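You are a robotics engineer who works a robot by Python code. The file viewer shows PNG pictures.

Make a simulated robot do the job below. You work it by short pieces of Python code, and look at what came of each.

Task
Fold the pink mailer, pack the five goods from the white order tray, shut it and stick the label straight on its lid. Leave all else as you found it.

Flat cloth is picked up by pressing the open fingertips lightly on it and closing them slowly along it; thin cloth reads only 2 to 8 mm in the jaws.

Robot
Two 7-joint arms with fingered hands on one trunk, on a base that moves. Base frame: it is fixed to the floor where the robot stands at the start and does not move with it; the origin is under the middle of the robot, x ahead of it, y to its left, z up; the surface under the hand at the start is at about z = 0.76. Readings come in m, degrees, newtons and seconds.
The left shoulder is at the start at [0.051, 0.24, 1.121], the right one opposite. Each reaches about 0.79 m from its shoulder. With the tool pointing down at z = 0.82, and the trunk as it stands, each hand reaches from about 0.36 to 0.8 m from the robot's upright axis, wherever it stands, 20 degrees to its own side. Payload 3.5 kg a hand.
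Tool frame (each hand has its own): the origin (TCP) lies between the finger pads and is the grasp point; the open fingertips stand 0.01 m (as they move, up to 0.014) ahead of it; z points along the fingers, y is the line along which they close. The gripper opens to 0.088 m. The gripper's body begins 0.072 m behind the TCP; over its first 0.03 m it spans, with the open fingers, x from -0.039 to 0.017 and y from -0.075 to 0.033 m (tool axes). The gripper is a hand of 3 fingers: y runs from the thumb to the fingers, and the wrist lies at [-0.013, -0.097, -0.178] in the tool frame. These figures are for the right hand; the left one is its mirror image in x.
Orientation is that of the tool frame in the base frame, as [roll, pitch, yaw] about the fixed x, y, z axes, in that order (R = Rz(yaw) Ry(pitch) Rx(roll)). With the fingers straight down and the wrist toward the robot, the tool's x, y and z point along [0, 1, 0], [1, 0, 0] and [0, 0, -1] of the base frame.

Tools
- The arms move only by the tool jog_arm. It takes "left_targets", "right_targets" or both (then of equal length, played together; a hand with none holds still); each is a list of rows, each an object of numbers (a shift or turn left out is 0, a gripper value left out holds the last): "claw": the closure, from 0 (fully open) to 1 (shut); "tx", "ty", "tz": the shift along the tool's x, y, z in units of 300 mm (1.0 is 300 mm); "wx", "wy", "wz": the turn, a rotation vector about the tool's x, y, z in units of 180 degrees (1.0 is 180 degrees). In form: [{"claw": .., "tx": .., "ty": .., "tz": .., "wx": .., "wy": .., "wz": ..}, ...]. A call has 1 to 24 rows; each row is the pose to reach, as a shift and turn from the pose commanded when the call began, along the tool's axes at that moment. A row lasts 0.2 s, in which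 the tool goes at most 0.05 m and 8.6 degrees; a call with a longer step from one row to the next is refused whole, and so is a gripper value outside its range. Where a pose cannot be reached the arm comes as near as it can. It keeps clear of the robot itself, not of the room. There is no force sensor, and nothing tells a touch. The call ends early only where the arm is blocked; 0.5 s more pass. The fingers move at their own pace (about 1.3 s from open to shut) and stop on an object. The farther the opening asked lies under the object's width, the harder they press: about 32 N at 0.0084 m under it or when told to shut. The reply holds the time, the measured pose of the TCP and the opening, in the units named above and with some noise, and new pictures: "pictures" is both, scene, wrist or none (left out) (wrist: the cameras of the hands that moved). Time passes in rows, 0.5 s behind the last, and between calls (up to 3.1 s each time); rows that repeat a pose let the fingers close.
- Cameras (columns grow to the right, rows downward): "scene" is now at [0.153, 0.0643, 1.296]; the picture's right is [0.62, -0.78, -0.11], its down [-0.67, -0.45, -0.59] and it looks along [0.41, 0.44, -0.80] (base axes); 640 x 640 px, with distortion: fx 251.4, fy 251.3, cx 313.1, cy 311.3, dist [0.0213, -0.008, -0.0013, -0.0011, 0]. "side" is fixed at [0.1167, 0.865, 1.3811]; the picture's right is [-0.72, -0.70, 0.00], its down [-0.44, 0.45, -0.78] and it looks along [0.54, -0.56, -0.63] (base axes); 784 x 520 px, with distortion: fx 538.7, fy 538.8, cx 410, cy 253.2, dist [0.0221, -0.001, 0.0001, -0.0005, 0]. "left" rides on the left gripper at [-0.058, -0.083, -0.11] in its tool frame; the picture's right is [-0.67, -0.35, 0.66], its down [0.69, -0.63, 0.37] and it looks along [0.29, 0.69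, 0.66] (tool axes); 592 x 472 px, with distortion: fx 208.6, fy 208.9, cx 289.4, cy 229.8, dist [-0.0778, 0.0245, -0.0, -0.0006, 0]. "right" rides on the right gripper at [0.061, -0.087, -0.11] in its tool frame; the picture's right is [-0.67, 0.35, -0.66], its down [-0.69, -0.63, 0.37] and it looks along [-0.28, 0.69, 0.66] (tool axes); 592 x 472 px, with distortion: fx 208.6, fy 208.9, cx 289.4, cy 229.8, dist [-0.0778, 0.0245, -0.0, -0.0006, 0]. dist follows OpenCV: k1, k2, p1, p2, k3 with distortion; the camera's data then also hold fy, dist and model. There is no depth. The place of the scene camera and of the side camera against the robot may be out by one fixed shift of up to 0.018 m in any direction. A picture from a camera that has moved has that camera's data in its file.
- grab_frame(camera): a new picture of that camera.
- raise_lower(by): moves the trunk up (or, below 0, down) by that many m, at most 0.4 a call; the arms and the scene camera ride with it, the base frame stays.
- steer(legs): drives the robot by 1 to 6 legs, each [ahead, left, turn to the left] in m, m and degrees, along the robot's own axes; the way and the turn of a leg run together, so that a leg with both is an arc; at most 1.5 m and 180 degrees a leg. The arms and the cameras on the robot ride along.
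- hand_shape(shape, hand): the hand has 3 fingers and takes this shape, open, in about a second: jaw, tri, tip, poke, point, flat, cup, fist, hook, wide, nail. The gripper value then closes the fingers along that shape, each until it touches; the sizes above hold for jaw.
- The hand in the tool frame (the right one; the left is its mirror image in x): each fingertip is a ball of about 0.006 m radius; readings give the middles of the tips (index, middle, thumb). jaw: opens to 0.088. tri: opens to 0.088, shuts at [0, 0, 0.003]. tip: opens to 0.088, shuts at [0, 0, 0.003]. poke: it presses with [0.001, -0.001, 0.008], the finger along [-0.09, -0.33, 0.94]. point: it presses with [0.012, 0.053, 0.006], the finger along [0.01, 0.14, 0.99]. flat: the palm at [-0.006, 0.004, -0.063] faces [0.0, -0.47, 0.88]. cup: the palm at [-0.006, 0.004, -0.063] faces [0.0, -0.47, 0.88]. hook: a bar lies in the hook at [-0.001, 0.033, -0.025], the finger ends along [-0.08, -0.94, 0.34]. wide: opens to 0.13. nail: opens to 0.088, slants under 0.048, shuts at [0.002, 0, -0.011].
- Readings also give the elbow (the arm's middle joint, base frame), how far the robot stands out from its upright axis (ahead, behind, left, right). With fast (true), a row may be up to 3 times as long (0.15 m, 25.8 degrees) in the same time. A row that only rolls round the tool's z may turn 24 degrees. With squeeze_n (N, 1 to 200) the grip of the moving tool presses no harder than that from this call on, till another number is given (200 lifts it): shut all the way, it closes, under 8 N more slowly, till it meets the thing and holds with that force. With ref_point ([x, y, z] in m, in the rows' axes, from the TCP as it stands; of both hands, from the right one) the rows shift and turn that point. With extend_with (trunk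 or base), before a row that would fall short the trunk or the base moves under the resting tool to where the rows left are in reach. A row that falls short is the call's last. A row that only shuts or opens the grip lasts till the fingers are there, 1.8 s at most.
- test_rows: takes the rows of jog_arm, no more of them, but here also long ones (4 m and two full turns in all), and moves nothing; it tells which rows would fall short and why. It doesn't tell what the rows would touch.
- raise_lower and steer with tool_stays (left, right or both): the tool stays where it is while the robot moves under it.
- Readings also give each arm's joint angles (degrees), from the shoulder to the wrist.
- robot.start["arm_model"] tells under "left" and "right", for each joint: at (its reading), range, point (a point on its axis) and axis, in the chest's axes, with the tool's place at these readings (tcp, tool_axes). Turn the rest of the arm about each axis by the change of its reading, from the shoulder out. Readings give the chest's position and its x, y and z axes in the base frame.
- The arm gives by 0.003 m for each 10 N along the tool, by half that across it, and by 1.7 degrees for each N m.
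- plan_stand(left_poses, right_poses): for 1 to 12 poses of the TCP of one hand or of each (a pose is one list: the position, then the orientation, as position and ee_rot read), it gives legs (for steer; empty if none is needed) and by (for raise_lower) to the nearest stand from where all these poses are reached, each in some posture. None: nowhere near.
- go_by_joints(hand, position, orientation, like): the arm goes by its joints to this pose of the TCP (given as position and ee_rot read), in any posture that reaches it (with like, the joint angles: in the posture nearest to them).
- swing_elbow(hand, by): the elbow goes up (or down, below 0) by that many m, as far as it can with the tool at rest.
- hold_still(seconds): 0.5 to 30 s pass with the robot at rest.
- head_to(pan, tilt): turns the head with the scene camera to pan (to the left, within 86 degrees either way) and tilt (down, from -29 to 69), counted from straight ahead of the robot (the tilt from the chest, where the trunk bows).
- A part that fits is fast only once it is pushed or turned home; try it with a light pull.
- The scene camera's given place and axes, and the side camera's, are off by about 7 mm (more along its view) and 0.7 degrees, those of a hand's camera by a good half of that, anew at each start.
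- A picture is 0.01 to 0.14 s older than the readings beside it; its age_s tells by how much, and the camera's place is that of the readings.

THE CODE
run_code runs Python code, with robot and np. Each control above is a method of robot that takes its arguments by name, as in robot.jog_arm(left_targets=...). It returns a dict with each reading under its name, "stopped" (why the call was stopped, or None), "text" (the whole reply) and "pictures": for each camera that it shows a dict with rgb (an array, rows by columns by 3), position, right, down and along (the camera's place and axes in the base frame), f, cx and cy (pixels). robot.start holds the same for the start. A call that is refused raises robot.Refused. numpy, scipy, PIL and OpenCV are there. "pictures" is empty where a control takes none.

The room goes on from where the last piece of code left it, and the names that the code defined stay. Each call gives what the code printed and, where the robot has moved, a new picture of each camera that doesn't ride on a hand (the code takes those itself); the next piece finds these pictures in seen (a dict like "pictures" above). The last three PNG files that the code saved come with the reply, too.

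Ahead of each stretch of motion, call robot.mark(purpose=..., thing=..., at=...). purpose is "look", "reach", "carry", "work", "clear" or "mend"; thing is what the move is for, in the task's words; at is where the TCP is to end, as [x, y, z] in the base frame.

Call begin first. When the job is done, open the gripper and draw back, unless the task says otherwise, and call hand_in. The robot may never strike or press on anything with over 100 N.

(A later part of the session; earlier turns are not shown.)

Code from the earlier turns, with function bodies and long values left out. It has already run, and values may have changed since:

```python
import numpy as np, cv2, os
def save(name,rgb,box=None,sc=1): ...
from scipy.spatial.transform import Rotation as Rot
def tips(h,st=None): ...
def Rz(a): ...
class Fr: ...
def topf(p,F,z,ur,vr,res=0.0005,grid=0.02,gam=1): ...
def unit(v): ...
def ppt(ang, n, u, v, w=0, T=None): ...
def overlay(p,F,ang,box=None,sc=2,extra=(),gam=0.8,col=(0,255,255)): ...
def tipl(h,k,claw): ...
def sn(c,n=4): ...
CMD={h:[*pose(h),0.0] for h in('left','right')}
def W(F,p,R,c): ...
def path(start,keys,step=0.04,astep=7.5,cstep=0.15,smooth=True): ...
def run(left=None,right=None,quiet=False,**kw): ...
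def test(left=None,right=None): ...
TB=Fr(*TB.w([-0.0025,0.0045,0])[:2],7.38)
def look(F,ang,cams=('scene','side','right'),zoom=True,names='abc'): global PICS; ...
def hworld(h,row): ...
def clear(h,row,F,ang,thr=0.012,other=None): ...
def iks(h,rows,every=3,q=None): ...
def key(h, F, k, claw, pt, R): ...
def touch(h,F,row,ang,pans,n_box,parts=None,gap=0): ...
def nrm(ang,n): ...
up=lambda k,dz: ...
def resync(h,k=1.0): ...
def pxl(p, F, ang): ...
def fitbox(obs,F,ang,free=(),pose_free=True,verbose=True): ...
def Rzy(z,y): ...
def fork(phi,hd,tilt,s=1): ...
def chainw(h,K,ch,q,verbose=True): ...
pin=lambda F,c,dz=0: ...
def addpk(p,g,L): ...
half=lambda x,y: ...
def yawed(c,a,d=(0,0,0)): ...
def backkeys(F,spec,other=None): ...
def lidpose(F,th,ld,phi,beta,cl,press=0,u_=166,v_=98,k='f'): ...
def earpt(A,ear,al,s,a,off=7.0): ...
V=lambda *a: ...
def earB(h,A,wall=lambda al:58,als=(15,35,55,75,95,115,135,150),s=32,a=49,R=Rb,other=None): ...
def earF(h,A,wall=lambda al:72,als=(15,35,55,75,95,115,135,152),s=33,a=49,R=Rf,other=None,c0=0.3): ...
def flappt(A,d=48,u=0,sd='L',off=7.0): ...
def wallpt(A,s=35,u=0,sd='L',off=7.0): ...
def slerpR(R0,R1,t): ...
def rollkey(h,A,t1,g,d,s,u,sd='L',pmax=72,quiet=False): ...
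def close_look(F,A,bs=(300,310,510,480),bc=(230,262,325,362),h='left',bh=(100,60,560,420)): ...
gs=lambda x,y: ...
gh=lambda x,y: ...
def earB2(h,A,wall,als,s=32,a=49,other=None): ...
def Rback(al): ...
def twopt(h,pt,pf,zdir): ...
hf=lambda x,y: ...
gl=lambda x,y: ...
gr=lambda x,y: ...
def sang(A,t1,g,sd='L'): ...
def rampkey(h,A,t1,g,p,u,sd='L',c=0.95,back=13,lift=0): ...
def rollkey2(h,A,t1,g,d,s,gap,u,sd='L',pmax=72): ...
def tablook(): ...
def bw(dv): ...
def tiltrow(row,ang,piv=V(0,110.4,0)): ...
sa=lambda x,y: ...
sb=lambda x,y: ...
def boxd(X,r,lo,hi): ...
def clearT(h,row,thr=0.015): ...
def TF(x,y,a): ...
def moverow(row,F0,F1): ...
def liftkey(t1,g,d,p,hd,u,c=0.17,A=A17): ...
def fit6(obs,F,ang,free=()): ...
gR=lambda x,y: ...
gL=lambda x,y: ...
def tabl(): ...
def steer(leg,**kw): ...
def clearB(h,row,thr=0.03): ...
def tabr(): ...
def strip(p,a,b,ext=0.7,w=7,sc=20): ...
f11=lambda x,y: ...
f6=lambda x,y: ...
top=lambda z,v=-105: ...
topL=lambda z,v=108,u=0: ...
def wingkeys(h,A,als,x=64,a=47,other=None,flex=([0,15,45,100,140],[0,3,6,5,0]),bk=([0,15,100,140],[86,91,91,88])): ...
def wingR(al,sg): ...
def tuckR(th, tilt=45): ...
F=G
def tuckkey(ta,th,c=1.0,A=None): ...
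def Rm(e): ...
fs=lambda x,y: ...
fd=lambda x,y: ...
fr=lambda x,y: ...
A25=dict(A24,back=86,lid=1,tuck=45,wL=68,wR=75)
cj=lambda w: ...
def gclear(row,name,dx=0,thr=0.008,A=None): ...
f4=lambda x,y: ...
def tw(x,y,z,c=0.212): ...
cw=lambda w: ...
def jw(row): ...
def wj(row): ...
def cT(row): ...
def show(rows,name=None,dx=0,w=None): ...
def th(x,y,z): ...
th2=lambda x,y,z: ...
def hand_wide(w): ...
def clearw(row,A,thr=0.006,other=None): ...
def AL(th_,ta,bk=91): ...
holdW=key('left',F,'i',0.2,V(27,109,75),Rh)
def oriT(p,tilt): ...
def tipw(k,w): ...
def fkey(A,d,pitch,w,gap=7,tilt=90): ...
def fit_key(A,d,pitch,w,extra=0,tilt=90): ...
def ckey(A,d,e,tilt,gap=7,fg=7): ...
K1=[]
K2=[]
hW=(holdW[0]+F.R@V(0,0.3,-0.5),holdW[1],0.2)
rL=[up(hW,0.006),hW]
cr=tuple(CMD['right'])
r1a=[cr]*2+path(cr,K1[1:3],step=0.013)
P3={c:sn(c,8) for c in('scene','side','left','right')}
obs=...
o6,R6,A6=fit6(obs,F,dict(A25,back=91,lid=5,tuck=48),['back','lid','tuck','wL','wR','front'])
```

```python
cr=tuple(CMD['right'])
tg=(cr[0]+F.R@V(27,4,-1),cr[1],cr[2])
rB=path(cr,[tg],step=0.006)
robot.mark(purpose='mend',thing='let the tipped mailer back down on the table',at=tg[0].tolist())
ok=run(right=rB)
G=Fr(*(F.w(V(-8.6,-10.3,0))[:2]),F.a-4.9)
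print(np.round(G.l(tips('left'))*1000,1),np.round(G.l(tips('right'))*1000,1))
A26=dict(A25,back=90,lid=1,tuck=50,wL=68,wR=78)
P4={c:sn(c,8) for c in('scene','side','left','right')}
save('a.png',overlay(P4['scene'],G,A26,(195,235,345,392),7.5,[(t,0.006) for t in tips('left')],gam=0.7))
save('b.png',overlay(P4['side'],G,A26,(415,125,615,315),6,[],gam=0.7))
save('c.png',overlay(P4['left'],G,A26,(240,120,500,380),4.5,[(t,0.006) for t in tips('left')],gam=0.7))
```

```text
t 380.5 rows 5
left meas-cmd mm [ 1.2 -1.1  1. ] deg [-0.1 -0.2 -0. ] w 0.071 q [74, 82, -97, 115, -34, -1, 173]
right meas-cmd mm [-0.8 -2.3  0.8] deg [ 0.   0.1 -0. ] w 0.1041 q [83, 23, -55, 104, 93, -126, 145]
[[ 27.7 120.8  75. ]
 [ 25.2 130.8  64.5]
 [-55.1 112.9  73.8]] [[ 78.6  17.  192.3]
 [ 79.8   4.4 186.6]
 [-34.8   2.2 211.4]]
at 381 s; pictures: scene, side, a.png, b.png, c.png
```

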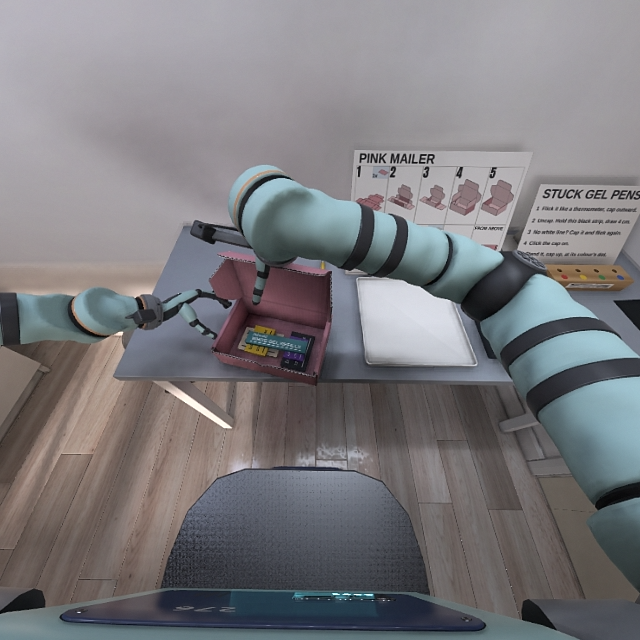

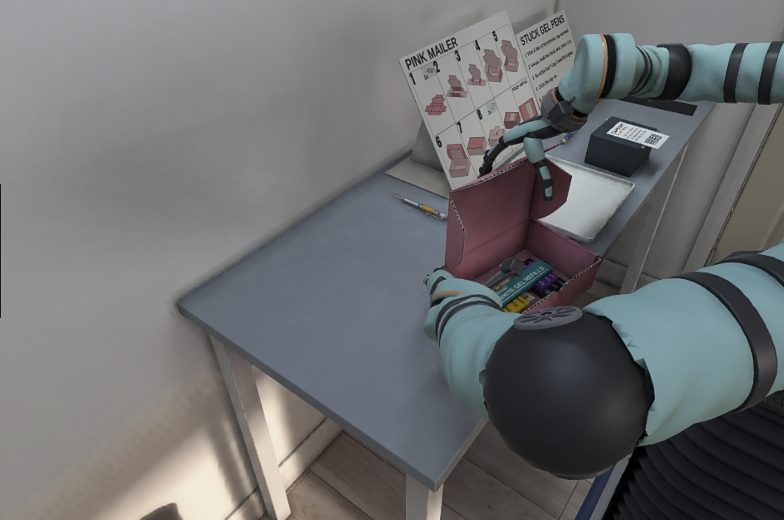

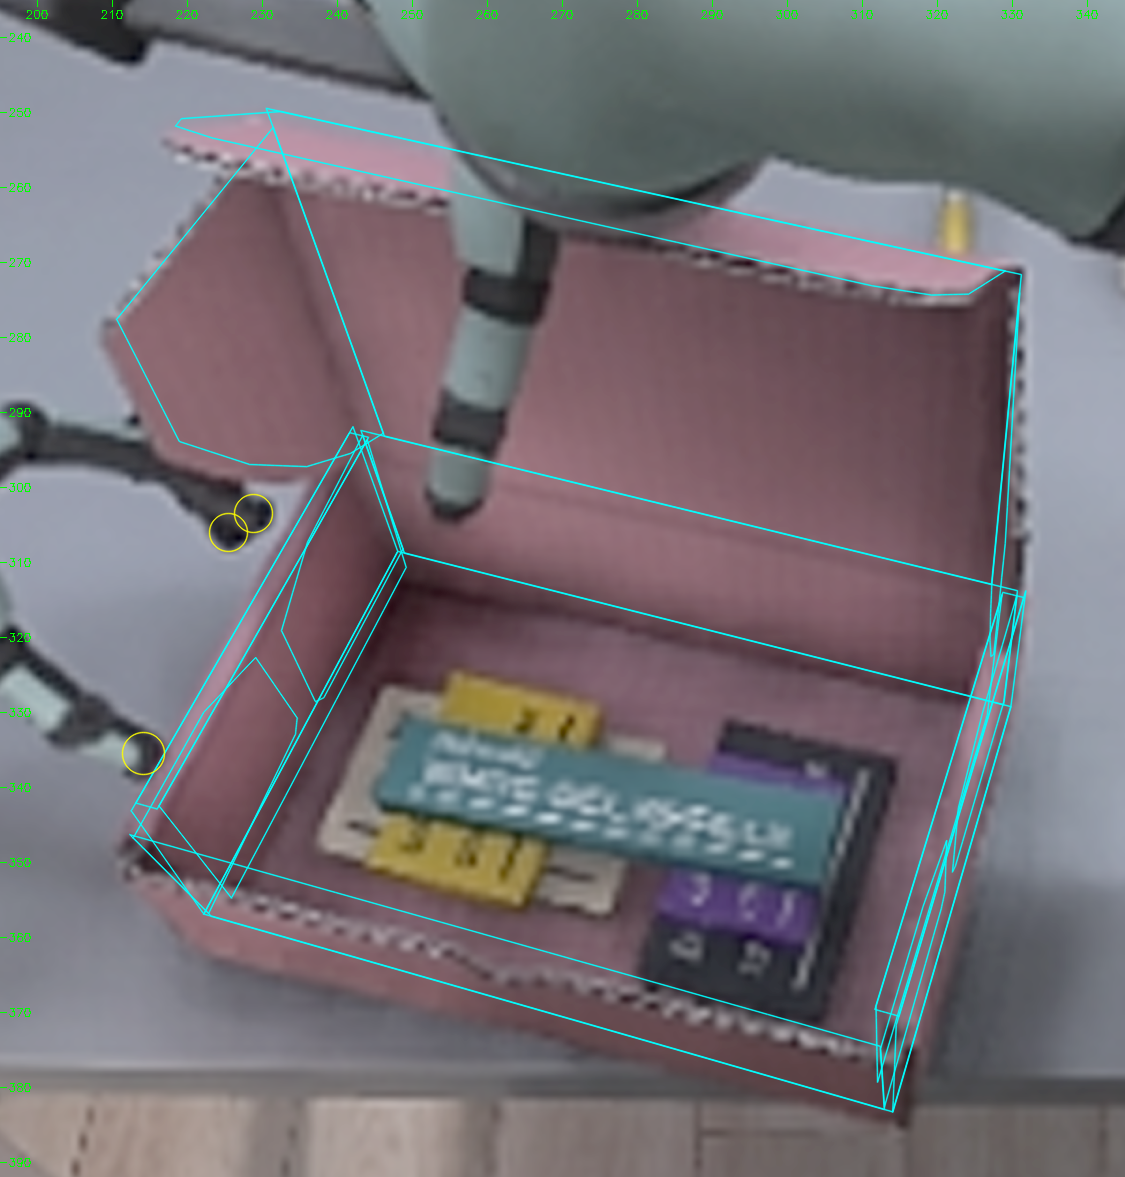

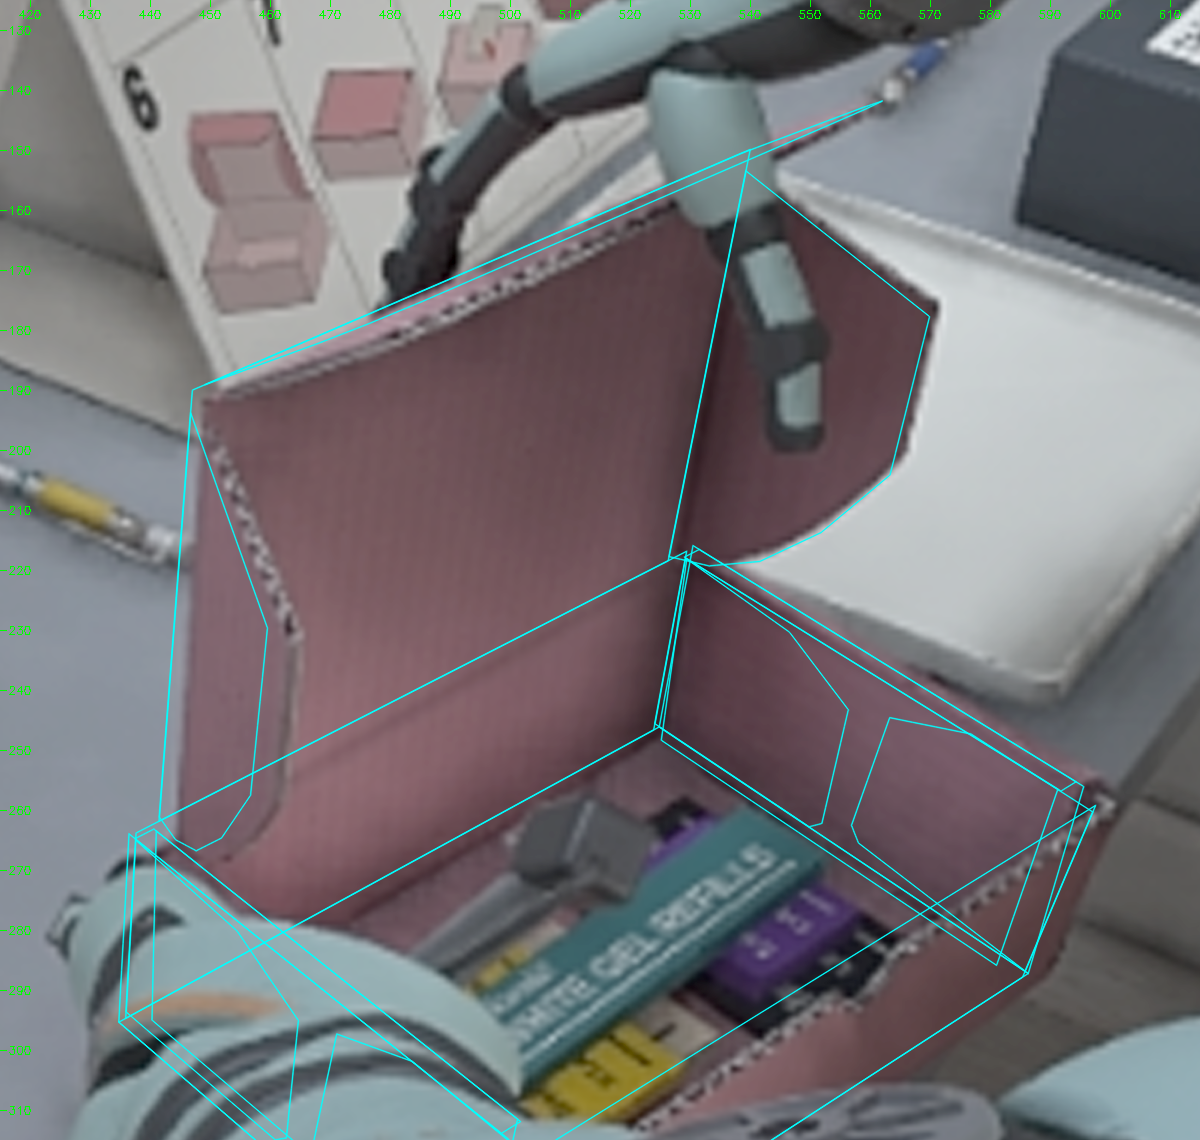

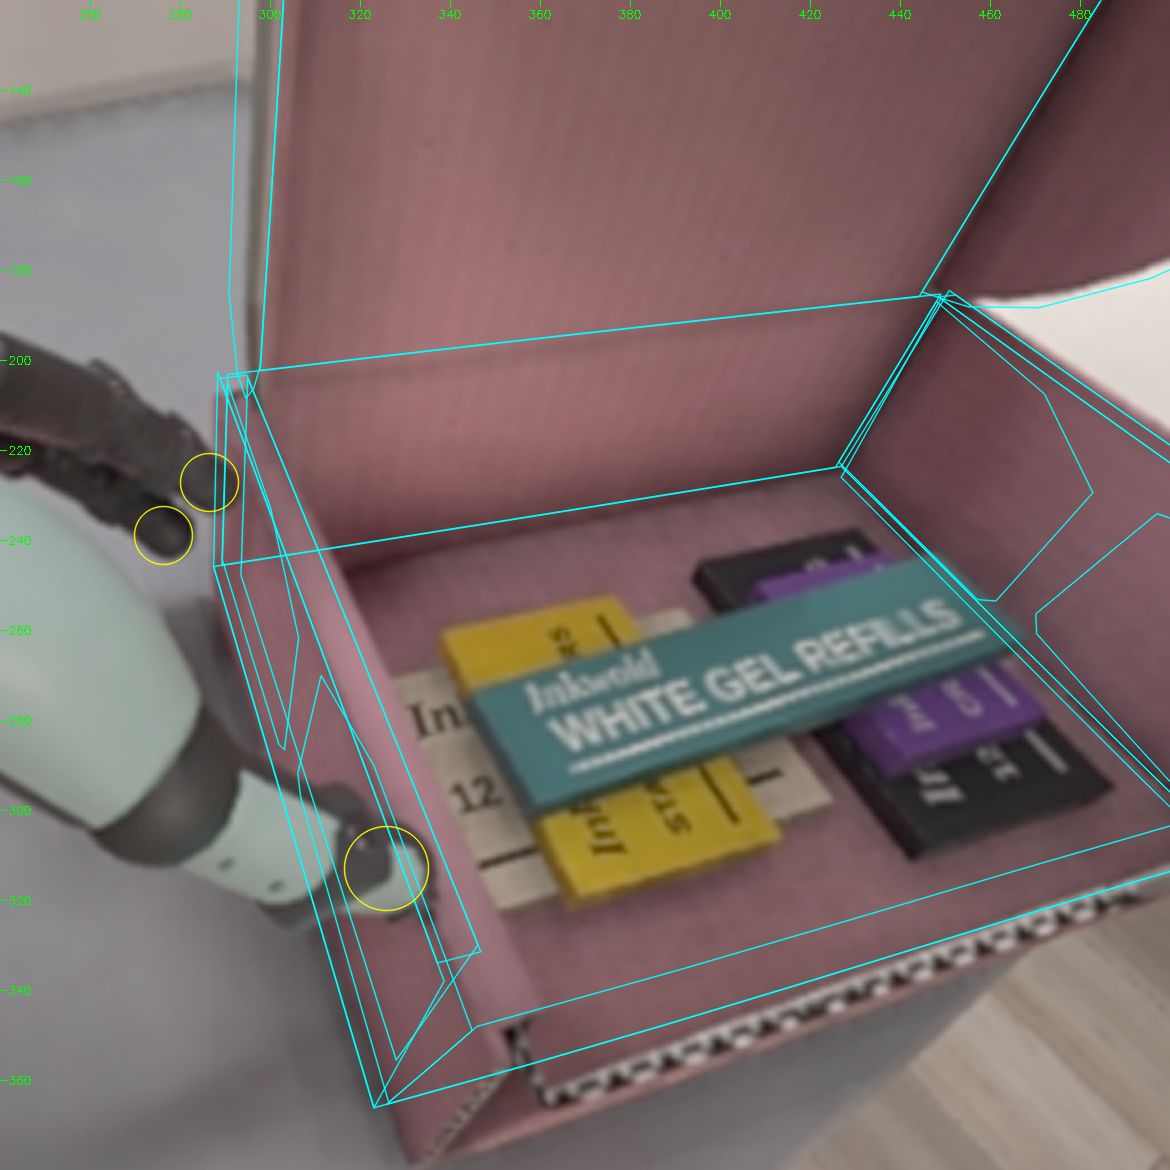

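```python
obs=addpk(P4['scene'],lambda x,y:np.array([195+x/7.5,235+y/7.5]),[((908,1128),'floor',(-70.5,-109.5,-1)),((197,950),'floor',(-70.5,109.5,-1)),((122,870),'front',(-138.5,107)),((890,1060),'front',(-138.5,-107)),((102,335),'wL',(248,158.5)),((160,462),'wL',(197,158.5)),((1020,270),'lid',(275.5,-99)),((975,703),'floor',(70.5,-102,1)),((400,583),'floor',(70.5,102,1))])
obs+=addpk(P4['side'],lambda x,y:np.array([415+x/6,125+y/6]),[((200,400),'lid',(275.5,99)),((297,635),'wL',(248,158.5)),((287,790),'wL',(197,158.5)),((938,302),'wR',(248,-158.5)),((907,458),'wR',(197,-158.5)),((1116,803),'front',(-138.5,-107)),((1055,965),'floor',(-70.5,-109.5,-1)),((665,735),'floor',(70.5,-102,1))])
obs+=addpk(P4['left'],lambda x,y:np.array([240+x/4.5,120+y/4.5]),[((413,1163),'floor',(-70.5,109.5,-1)),((545,1100),'front',(-138.5,107)),((843,470),'floor',(70.5,-102,1))])
o6,R6,A6=fit6(obs,G,A26,['back','lid','wL','wR','front'])
F,A27=fitbox(obs,G,A26,['back','lid','wL','wR','front']);B20=F
for n,q in{'FL':(-70.5,109.5),'FR':(-70.5,-109.5)}.items(): print(n,(TB.l(F.w(ppt(A27,'floor',*q,-1)))*1000).round(1))
print(np.round(F.l(tips('left'))*1000,1),np.round(F.l(tips('right'))*1000,1))
save('a.png',overlay(P4['right'],F,A27,None,2,[(t,0.006) for h in('left','right') for t in tips(h)],gam=0.7))
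save('b.png',overlay(P4['left'],F,None,(270,170,330,250),14,[],gam=0.6))
```

```text
d [-7.9 -2.5  2.4 -0.5  0.4  1.6] {'back': 91.3, 'lid': -2.5, 'wL': 69.1, 'wR': 77.6, 'front': 84.6} res [0.7, 0.2, 0.1, 0.3, 0.1, 0.6, 0.5, 1.6, 0.7, 0.7, 0.9, 2.0, 0.5, 0.6, 1.1, 0.6, 1.2, 0.8, 0.5, 0.7]
pose [  79.7 -353.9] -13.78 {'back': 92.1, 'lid': -4.5, 'wL': 68.2, 'wR': 75.5, 'front': 85.0} res [0.5, 0.6, 0.6, 0.5, 0.4, 0.6, 0.2, 1.4, 0.6, 0.9, 1.0, 2.2, 0.6, 0.7, 0.2, 1.7, 2.3, 0.5, 0.4, 2.6]
FL [  37.3 -230.8    0. ]
FR [ -14.9 -443.5    0. ]
[[ 38.8 121.9  75. ]
 [ 36.6 131.9  64.5]
 [-44.2 116.7  73.8]] [[ 86.3  16.4 192.3]
 [ 87.    3.8 186.6]
 [-27.6   5.4 211.4]]
at 381 s; pictures: a.png, b.png
```

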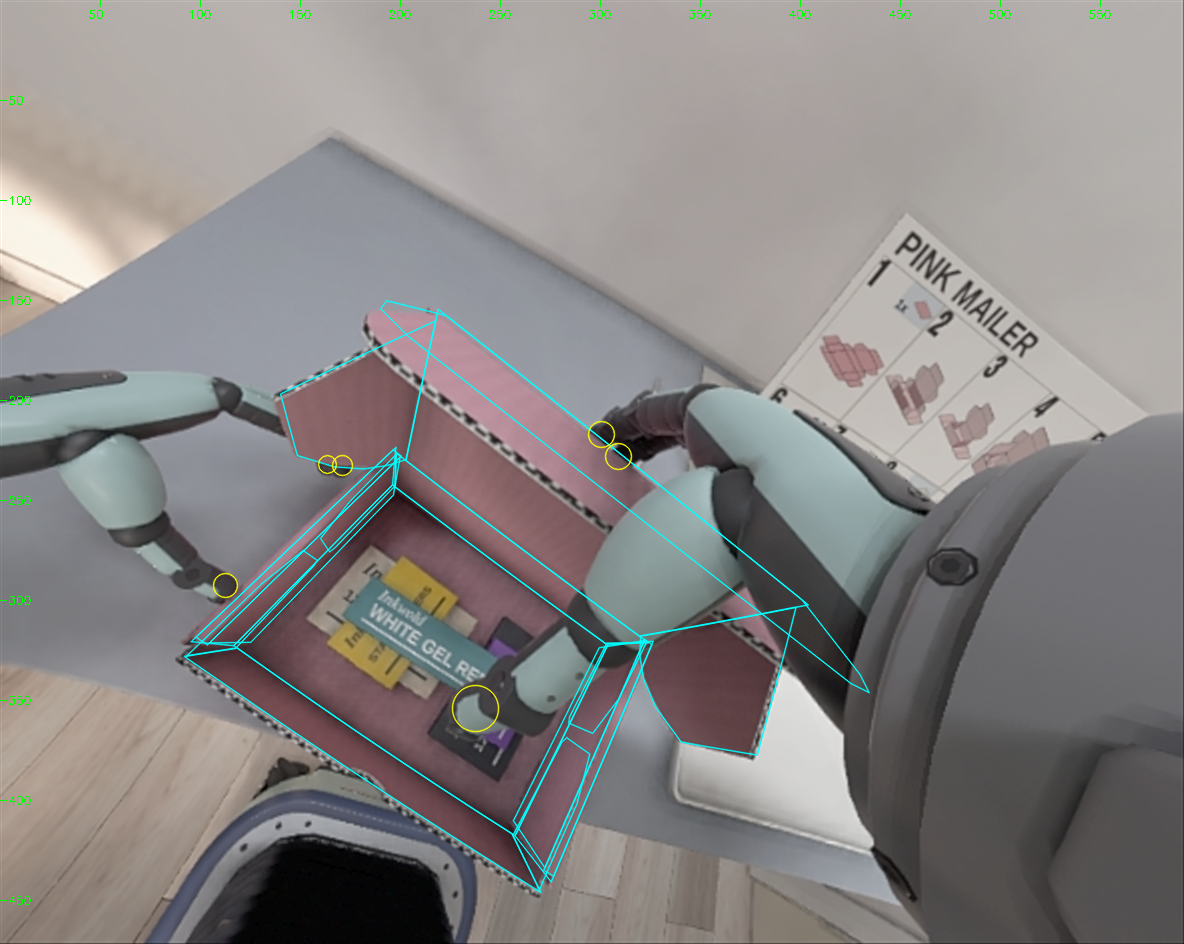

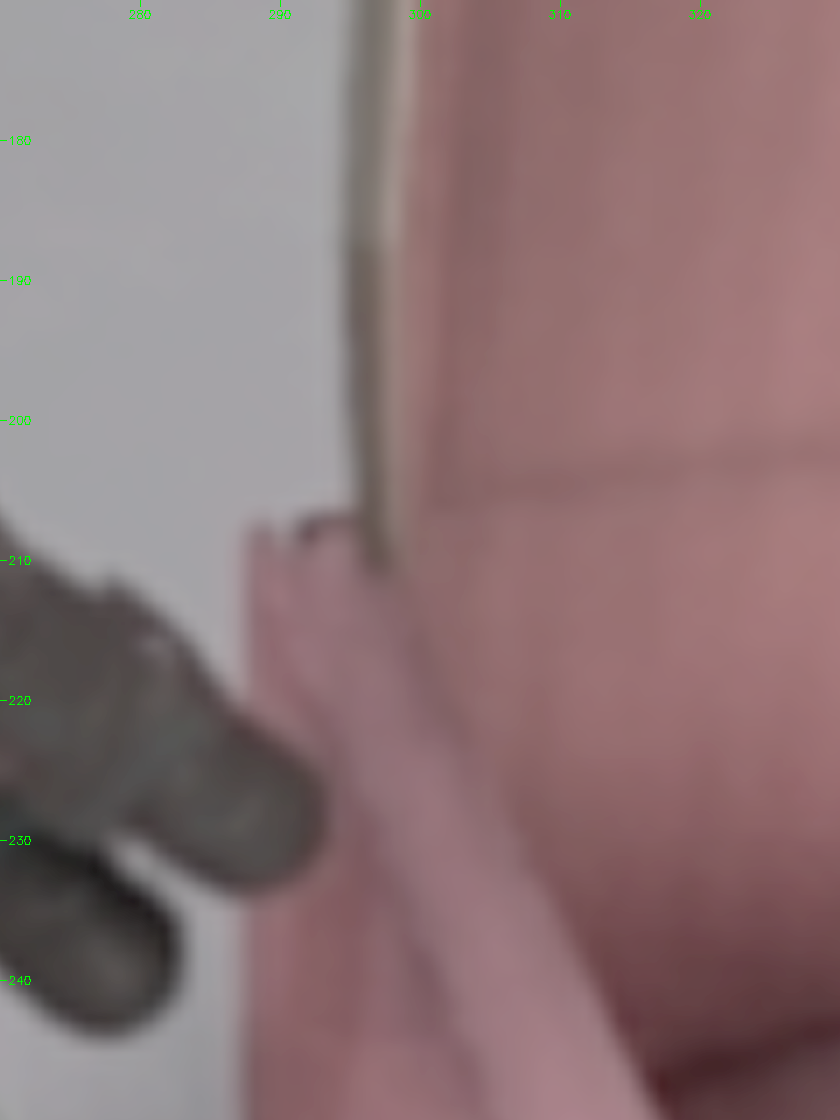

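```python
A27=dict(A27,tuck=56,back=91,lid=-3)
F1=F;F2=TF(122,-352,-3)
Rf=oriT(9,62);pf=ppt(A27,'front',-70.5-38,-42,0)
def rpin(G,w,dz=0,du=0): return (G.w(pf+V(du,0,dz)-Rf@V(-1,0,3)),G.R@Rf,cw(w))
cr=tuple(CMD['right']);pr_=F.l(cr[0]);Rr0=F.R.T@cr[1]
kR=[W(F,pr_+V(3,0,38),Rr0,cr[2])+(0.03,),W(F,pr_+V(-22,-3,78),Rr0,cw(100)),W(F,V(-38,-16,272),slerpR(Rr0,Rf,0.25),cw(76)),W(F,V(-62,-34,205),slerpR(Rr0,Rf,0.6),cw(50)),rpin(F,40,70,-6),rpin(F,36,25,-2)+(0.03,),rpin(F,36)+(0.018,)]
rR=path(cr,kR,step=0.045)
# left fork on wing and lid
def lfork(G,A,s,d,sf,vf,tilt,gt=7,gf=7):
    pt=ppt(A,'wL',138.5+s,99+d,-gt);pf_=ppt(A,'lid',138.5+sf,vf,-gf);D=pf_-pt;L=np.linalg.norm(D)*1000;c=float(np.clip((99.5-L)/86.5,0,1))
    e=-nrm(A,'lid');al=np.cross([0,1,0],e) # down the lid
    if al[2]>0: al=-al
    R=Rzy(np.array([0,-1,0])*np.cos(np.radians(tilt))+al*np.sin(np.radians(tilt)),D);z=R[:,2]
    zz=np.array([0,-1,0])*np.cos(np.radians(tilt))+al*np.sin(np.radians(tilt));R=Rzy(zz-np.dot(zz,unit(D))*unit(D),D)
    R=R@Rot.align_vectors([[0,1,0]],[unit(tipl('left','f',c)-tipl('left','t',c))])[0].as_matrix()
    return key('left',G,'t',c,pt,R)
AW=lambda lam,al:dict(A27,back=91,lid=lam-1,wL=al,wR=float(np.interp(lam,[0,30],[76,88])))
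KF=[];hold=wj(rpin(F2,0))
for lam,al,s,d,sf,vf,gt,gf in[(-2,68,86,46,92,104,12,18),(-2,80,86,46,92,92,7,12),(-1,91,86,46,92,82,7,8),(8,92,86,46,92,82,7,7),(18,92,86,46,92,82,7,7)]:
    A=AW(lam,al);k=lfork(F2,A,s,d,sf,vf,22,gt,gf);KF.append(k);print(lam,al,np.round(F2.l(k[0])*1000),round(k[2],2),clear('left',k,F2,A,0.006,other=hold))
cl=tuple(CMD['left']);preL=(KF[0][0]+F2.R@V(0,42,4),KF[0][1],KF[0][2])
rL=path(cl,[(cl[0]+F.R@V(0,28,6),cl[1],cl[2]),preL],step=0.03)
for i,r_ in enumerate(rR):
    s=clearw(r_,A27,0.012,other=rL[min(i,len(rL)-1)])
    if s: print(i,np.round(F.l(r_[0])*1000),round(130*(1-r_[2])),s)
print([clear('left',r_,F,A27,0.008) for r_ in rL])
rS=path(rpin(F,0),[rpin(F2,0)],step=0.011)
t=test(right=rR+rS,left=rL+path(preL,KF,step=0.015));q=iks('left',rL+path(preL,KF,step=0.015),3)
```

```text
-2 68 [ 63. 117. 160.] 0.44 thb/wL 5
-2 80 [ 57. 104. 160.] 0.45 idx/lid 3, idx/wL 6, thb/wL -0
-1 91 [ 53.  95. 160.] 0.47 idx/lid -1, mid/lid 3, thb/wL -0
8 92 [ 38.  95. 156.] 0.48 idx/lid -2, mid/lid 2, idx/wL 6, thb/wL -0
18 92 [ 23.  95. 150.] 0.48 idx/lid -2, mid/lid 2, idx/wL 6, thb/wL -0
0 [ 33.  12. 224.] 104 idx/lid 12, mid/lid 11, idx/tuck 12, mid/tuck 11
['', '', '', '', '']
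right hand would fall short: row 5, 6, 7, 8, 9, 10, 11, 12, 13 (row 5: joint 7 at its end (1 is at the shoulder); short by 0.005 m and 1.0 degrees; another posture of the arm reaches the last pose; with extend_with the robot looks for a place from which the rows are in reach)
left fingertips at the last pose, as now bent (base frame): [[0.534, 0.341, 0.931], [0.542, 0.346, 0.92], [0.466, 0.369, 0.892]]
right fingertips at the last pose, as now bent (base frame): [[0.471, 0.221, 0.817], [0.474, 0.21, 0.809], [0.358, 0.208, 0.796]]
  ik 0 0.0 [65, 84, -86, 111, -37, 7, 169]
  ik 3 0.0 [52, 73, -58, 85, -33, 51, 140]
  ik 6 0.0 [58, 65, -58, 75, -34, 60, 138]
  ik 9 0.0 [55, 65, -56, 85, -33, 50, 137]
  ik 11 0.0 [43, 65, -46, 92, -30, 45, 121]
at 381 s; pictures: scene, side
```

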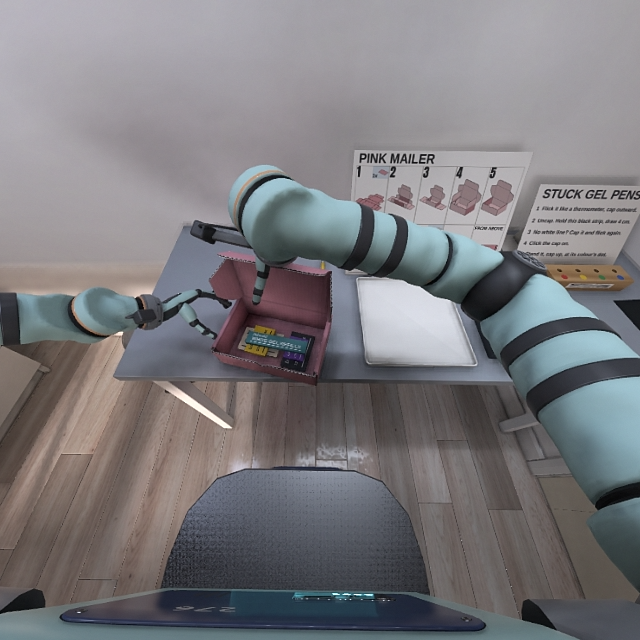

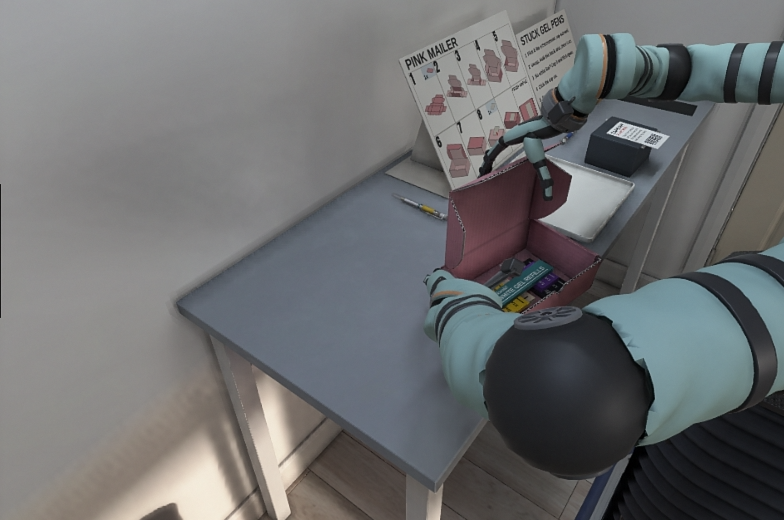

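```python
Rf=oriT(6,54)
Rfa=Rz(9)@Rf
def rpin(G,w,dz=0,du=0,R=None):
    R=Rf if R is None else R
    return (G.w(pf+V(du,0,dz)-R@V(-1,0,3)),G.R@R,cw(w))
kR=[W(F,pr_+V(3,0,38),Rr0,cr[2])+(0.03,),W(F,pr_+V(-20,-6,76),slerpR(Rr0,Rfa,0.25),cw(100)),W(F,V(-34,-24,268),slerpR(Rr0,Rfa,0.65),cw(76)),W(F,V(-56,-42,200),Rz(6)@oriT(0,54),cw(50)),rpin(F,40,70,-2,Rfa),rpin(F,36,25,-1,Rfa)+(0.03,),rpin(F,36,0,0,Rfa)+(0.018,)]
rR=path(cr,kR,step=0.045)
for i,r_ in enumerate(rR):
    s=clearw(r_,A27,0.012,other=rL[min(i,len(rL)-1)])
    if s: print(i,np.round(F.l(r_[0])*1000),round(130*(1-r_[2])),s)
rS=path(rpin(F,0,0,0,Rfa),[rpin(F2,0,0,0,Rz(2)@Rf)],step=0.011)
t=test(right=rR+rS,left=rL);q=iks('right',rR+rS,2)
```

```text
0 [ 33.  12. 224.] 104 idx/lid 12, mid/lid 11, idx/tuck 12, mid/tuck 11
10 [-74. -43.  42.] 36 thb/front 8, palm/tR 11, palm/iR 11
every row is in reach
left fingertips at the last pose, as now bent (base frame): [[0.574, 0.408, 0.934], [0.577, 0.414, 0.921], [0.496, 0.436, 0.921]]
right fingertips at the last pose, as now bent (base frame): [[0.472, 0.222, 0.814], [0.474, 0.212, 0.804], [0.358, 0.205, 0.799]]
  ik 0 0.0 [86, 23, -54, 102, 97, -127, 145]
  ik 2 0.0 [88, 28, -51, 118, 97, -128, 155]
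  ik 4 0.1 [75, 32, -54, 137, 81, -126, 163]
  ik 6 0.0 [59, 32, -67, 140, 49, -115, 154]
  ik 8 0.0 [55, 33, -78, 134, 28, -101, 151]
  ik 10 0.0 [53, 34, -83, 129, 20, -94, 151]
  ik 12 0.0 [56, 37, -83, 127, 20, -87, 149]
  ik 14 0.0 [59, 39, -83, 125, 21, -80, 147]
  ik 15 0.0 [60, 40, -83, 123, 21, -77, 145]
at 381 s; pictures: scene, side
```

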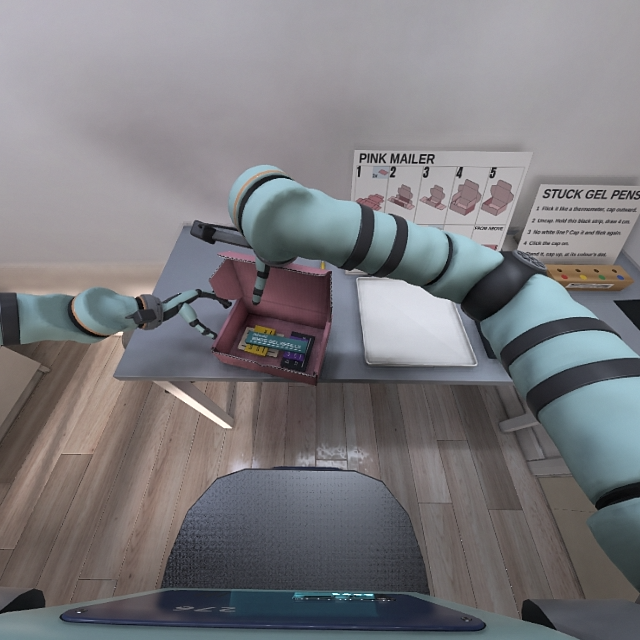

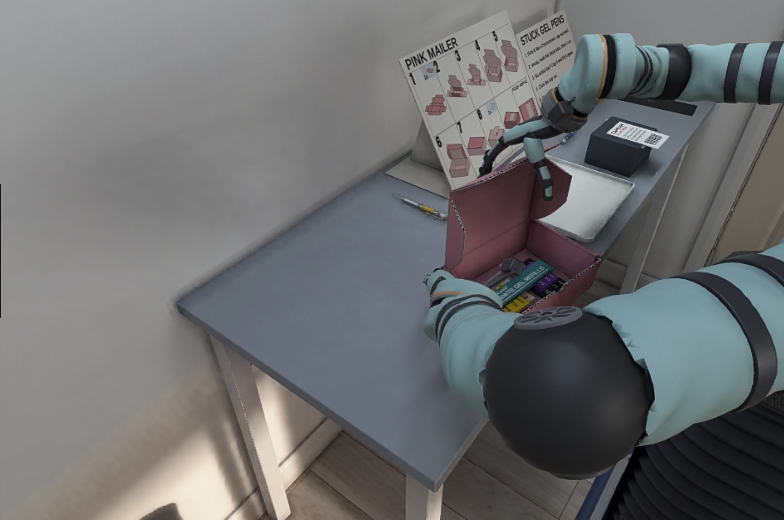

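```python
pf=ppt(A27,'front',-70.5-38,-30,0)
kR=[W(F,pr_+V(4,0,38),Rr0,cr[2])+(0.03,),W(F,pr_+V(-20,-6,76),slerpR(Rr0,Rfa,0.25),cw(100)),W(F,V(-34,-20,268),slerpR(Rr0,Rfa,0.65),cw(76)),W(F,V(-56,-34,200),Rz(6)@oriT(0,54),cw(50)),rpin(F,42,70,-2,Rfa),rpin(F,38,25,-1,Rfa)+(0.03,),rpin(F,38,0,0,Rfa)+(0.018,)]
rR=path(cr,kR,step=0.045)
t=test(right=rR,left=rL)
if 'every row' in t['text']:
    robot.mark(purpose='mend',thing='grip the front wall of the mailer to slide it back from the table edge and hold it',at=rR[-1][0].tolist())
    ok=run(right=rR,left=rL)
    print(np.round(F.l(tips('right'))*1000,1))
    if ok:
        k=rpin(F,0,0,0,Rfa);ok=run(right=[k],squeeze_n=22);print(np.round(F.l(tips('right'))*1000,1))
    look(F,A27,['scene','left','right'])
```

```text
every row is in reach
left fingertips at the last pose, as now bent (base frame): [[0.574, 0.408, 0.934], [0.577, 0.414, 0.921], [0.496, 0.436, 0.921]]
right fingertips at the last pose, as now bent (base frame): [[0.424, 0.237, 0.814], [0.426, 0.227, 0.804], [0.31, 0.228, 0.799]]
t 383.7 rows 11
left meas-cmd mm [ 0.4 -2.3  2.7] deg [-0.  -0.1  0.2] w 0.0488 q [61, 68, -64, 73, -28, 63, 132]
right meas-cmd mm [ 0.2 -0.6  1. ] deg [ 0.2  0.4 -0.1] w 0.0381 q [50, 31, -79, 128, 20, -94, 147]
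[[-50.4 -22.2  46. ]
 [-48.  -33.   38.5]
 [-97.9 -34.4  39.1]]
t 385.8 rows 1
left meas-cmd mm [ 0.5 -2.1  2.6] deg [-0.  -0.1  0.2] w 0.0488 q [61, 68, -64, 73, -28, 63, 132]
right meas-cmd mm [ 0.3 -0.6  0.7] deg [ 0.2  0.4 -0.1] w 0.0 q [50, 31, -79, 128, 20, -94, 147]
[[-70.3 -26.2  44.9]
 [-69.6 -36.6  35. ]
 [-80.4 -31.4  40.3]]
at 386 s; pictures: scene, side, a.png, b.png, c.png
```

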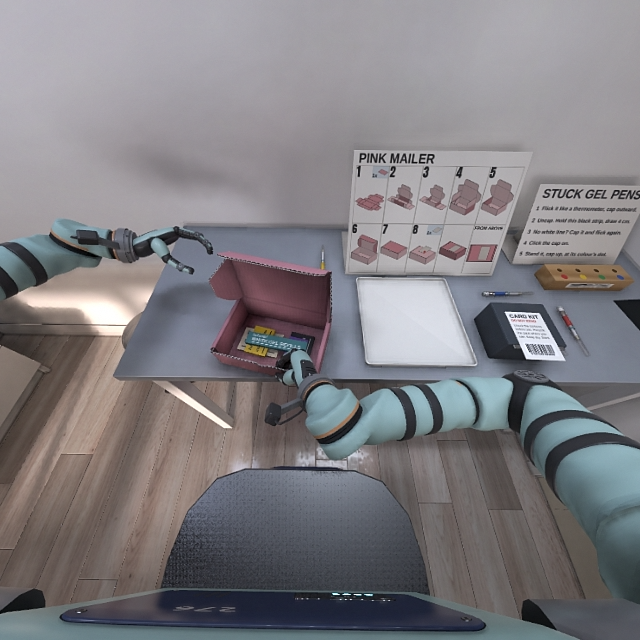

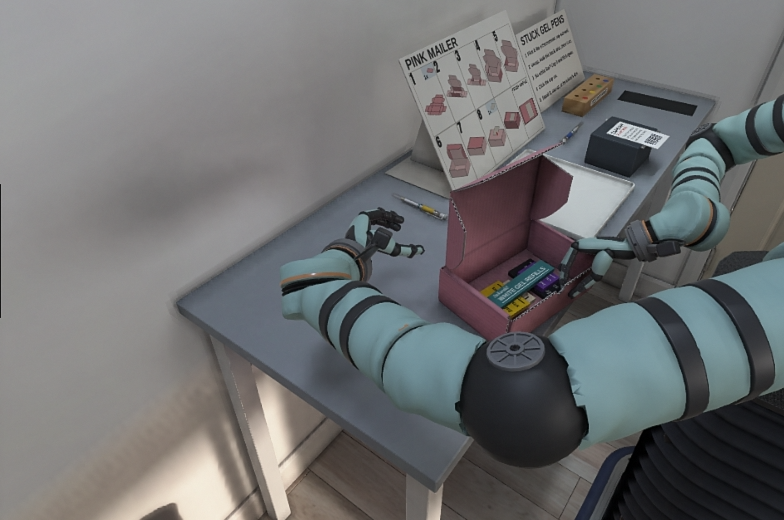

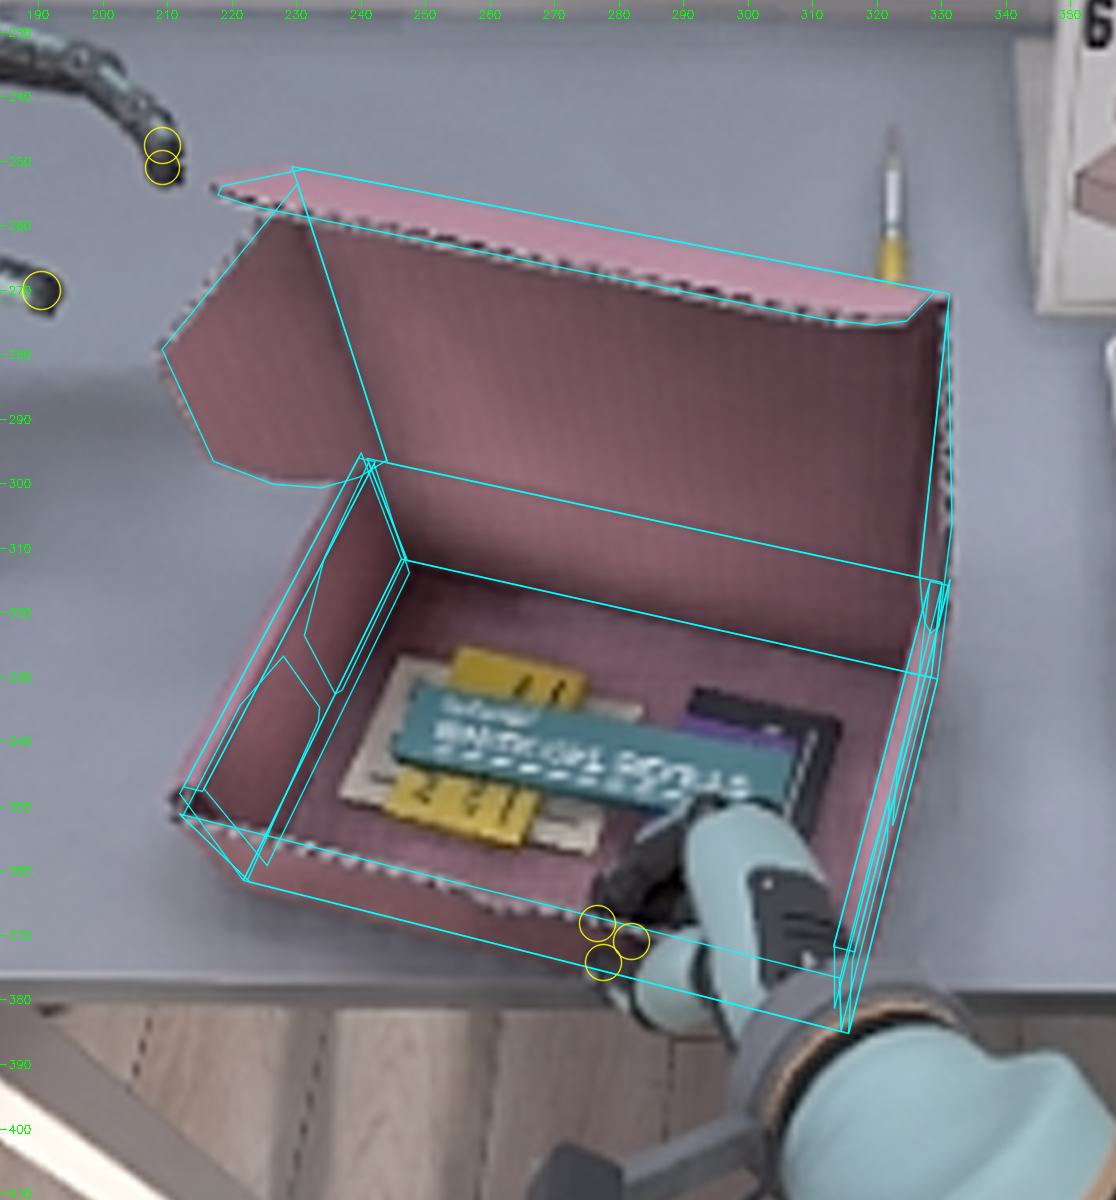

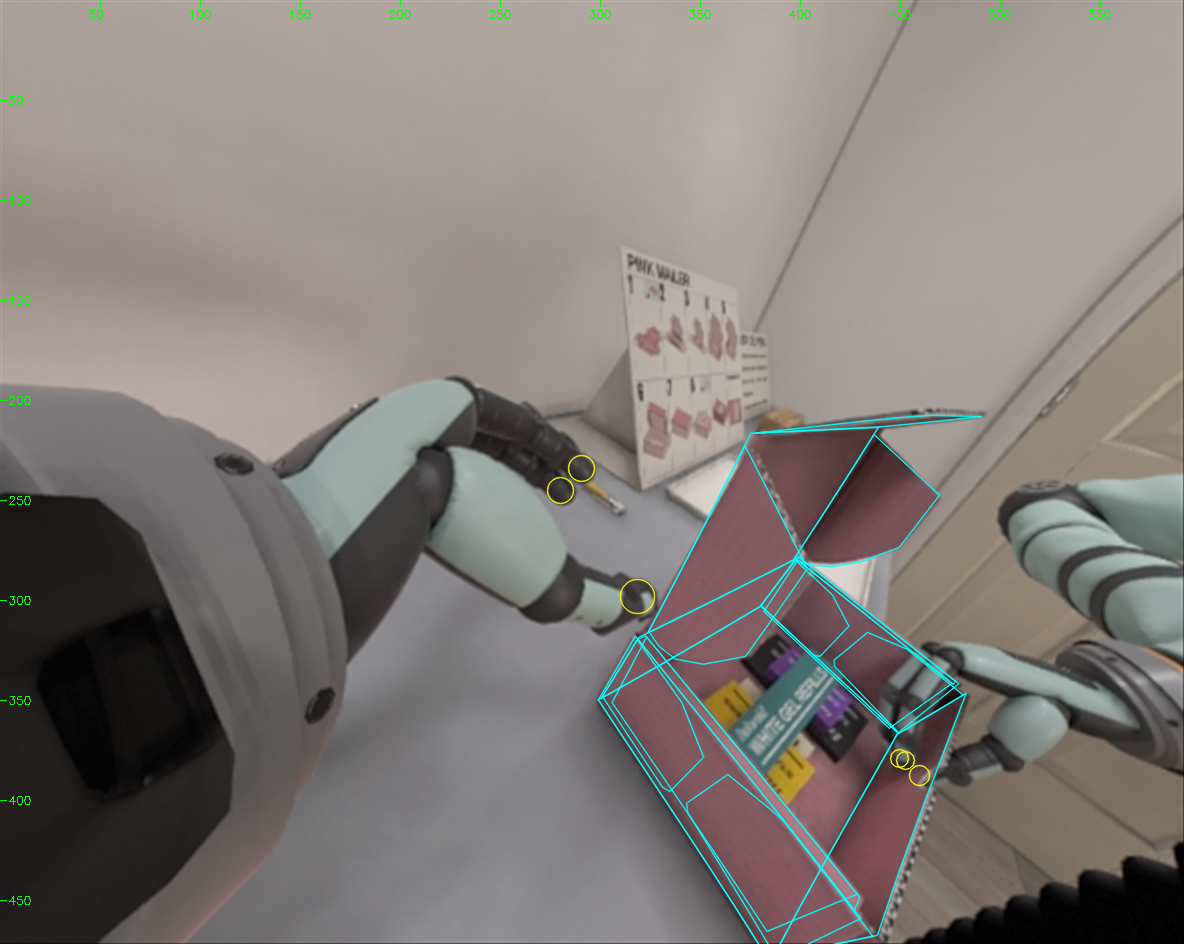

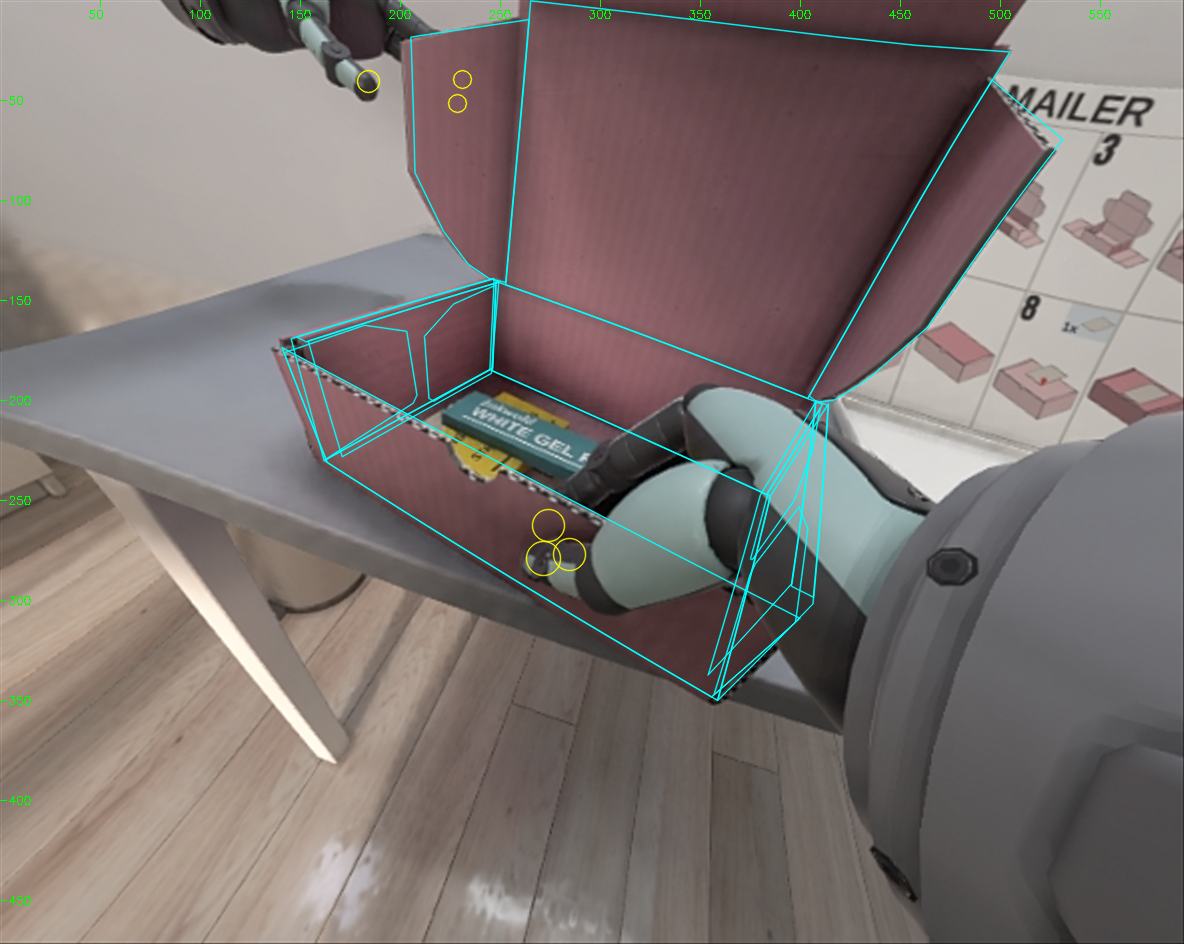

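```python
cr=tuple(CMD['right']);k2=rpin(F2,0,0,0,Rz(6)@Rf)
rS=path(cr,[k2],step=0.009)
t=test(right=rS)
ok=run(right=rS)
print(np.round(F2.l(tips('right'))*1000,1))
P5={c:sn(c,8) for c in('scene','side','left','right')}
ex=[(t,0.006) for h in('left','right') for t in tips(h)]
save('a.png',overlay(P5['scene'],F2,A27,(190,215,350,375),7.5,ex,gam=0.7))
save('b.png',overlay(P5['side'],F2,A27,(400,125,600,335),5.5,[],gam=0.7))
save('c.png',overlay(P5['left'],F2,A27,(260,170,520,440),4.3,ex,gam=0.7))
```

```text
every row is in reach
right fingertips at the last pose, as now bent (base frame): [[0.418, 0.231, 0.805], [0.418, 0.221, 0.795], [0.408, 0.225, 0.8]]
t 388.2 rows 6
left meas-cmd mm [ 0.5 -2.3  2.8] deg [-0.  -0.1  0.2] w 0.0488 q [61, 68, -64, 73, -28, 63, 132]
right meas-cmd mm [-0.3 -1.6  0.6] deg [ 0.3 -0.1 -0. ] w 0.0 q [58, 40, -80, 122, 20, -72, 138]
[[-72.1 -28.5  43.9]
 [-70.7 -37.8  34.9]
 [-82.  -31.5  40.8]]
at 388 s; pictures: scene, side, a.png, b.png, c.png
```

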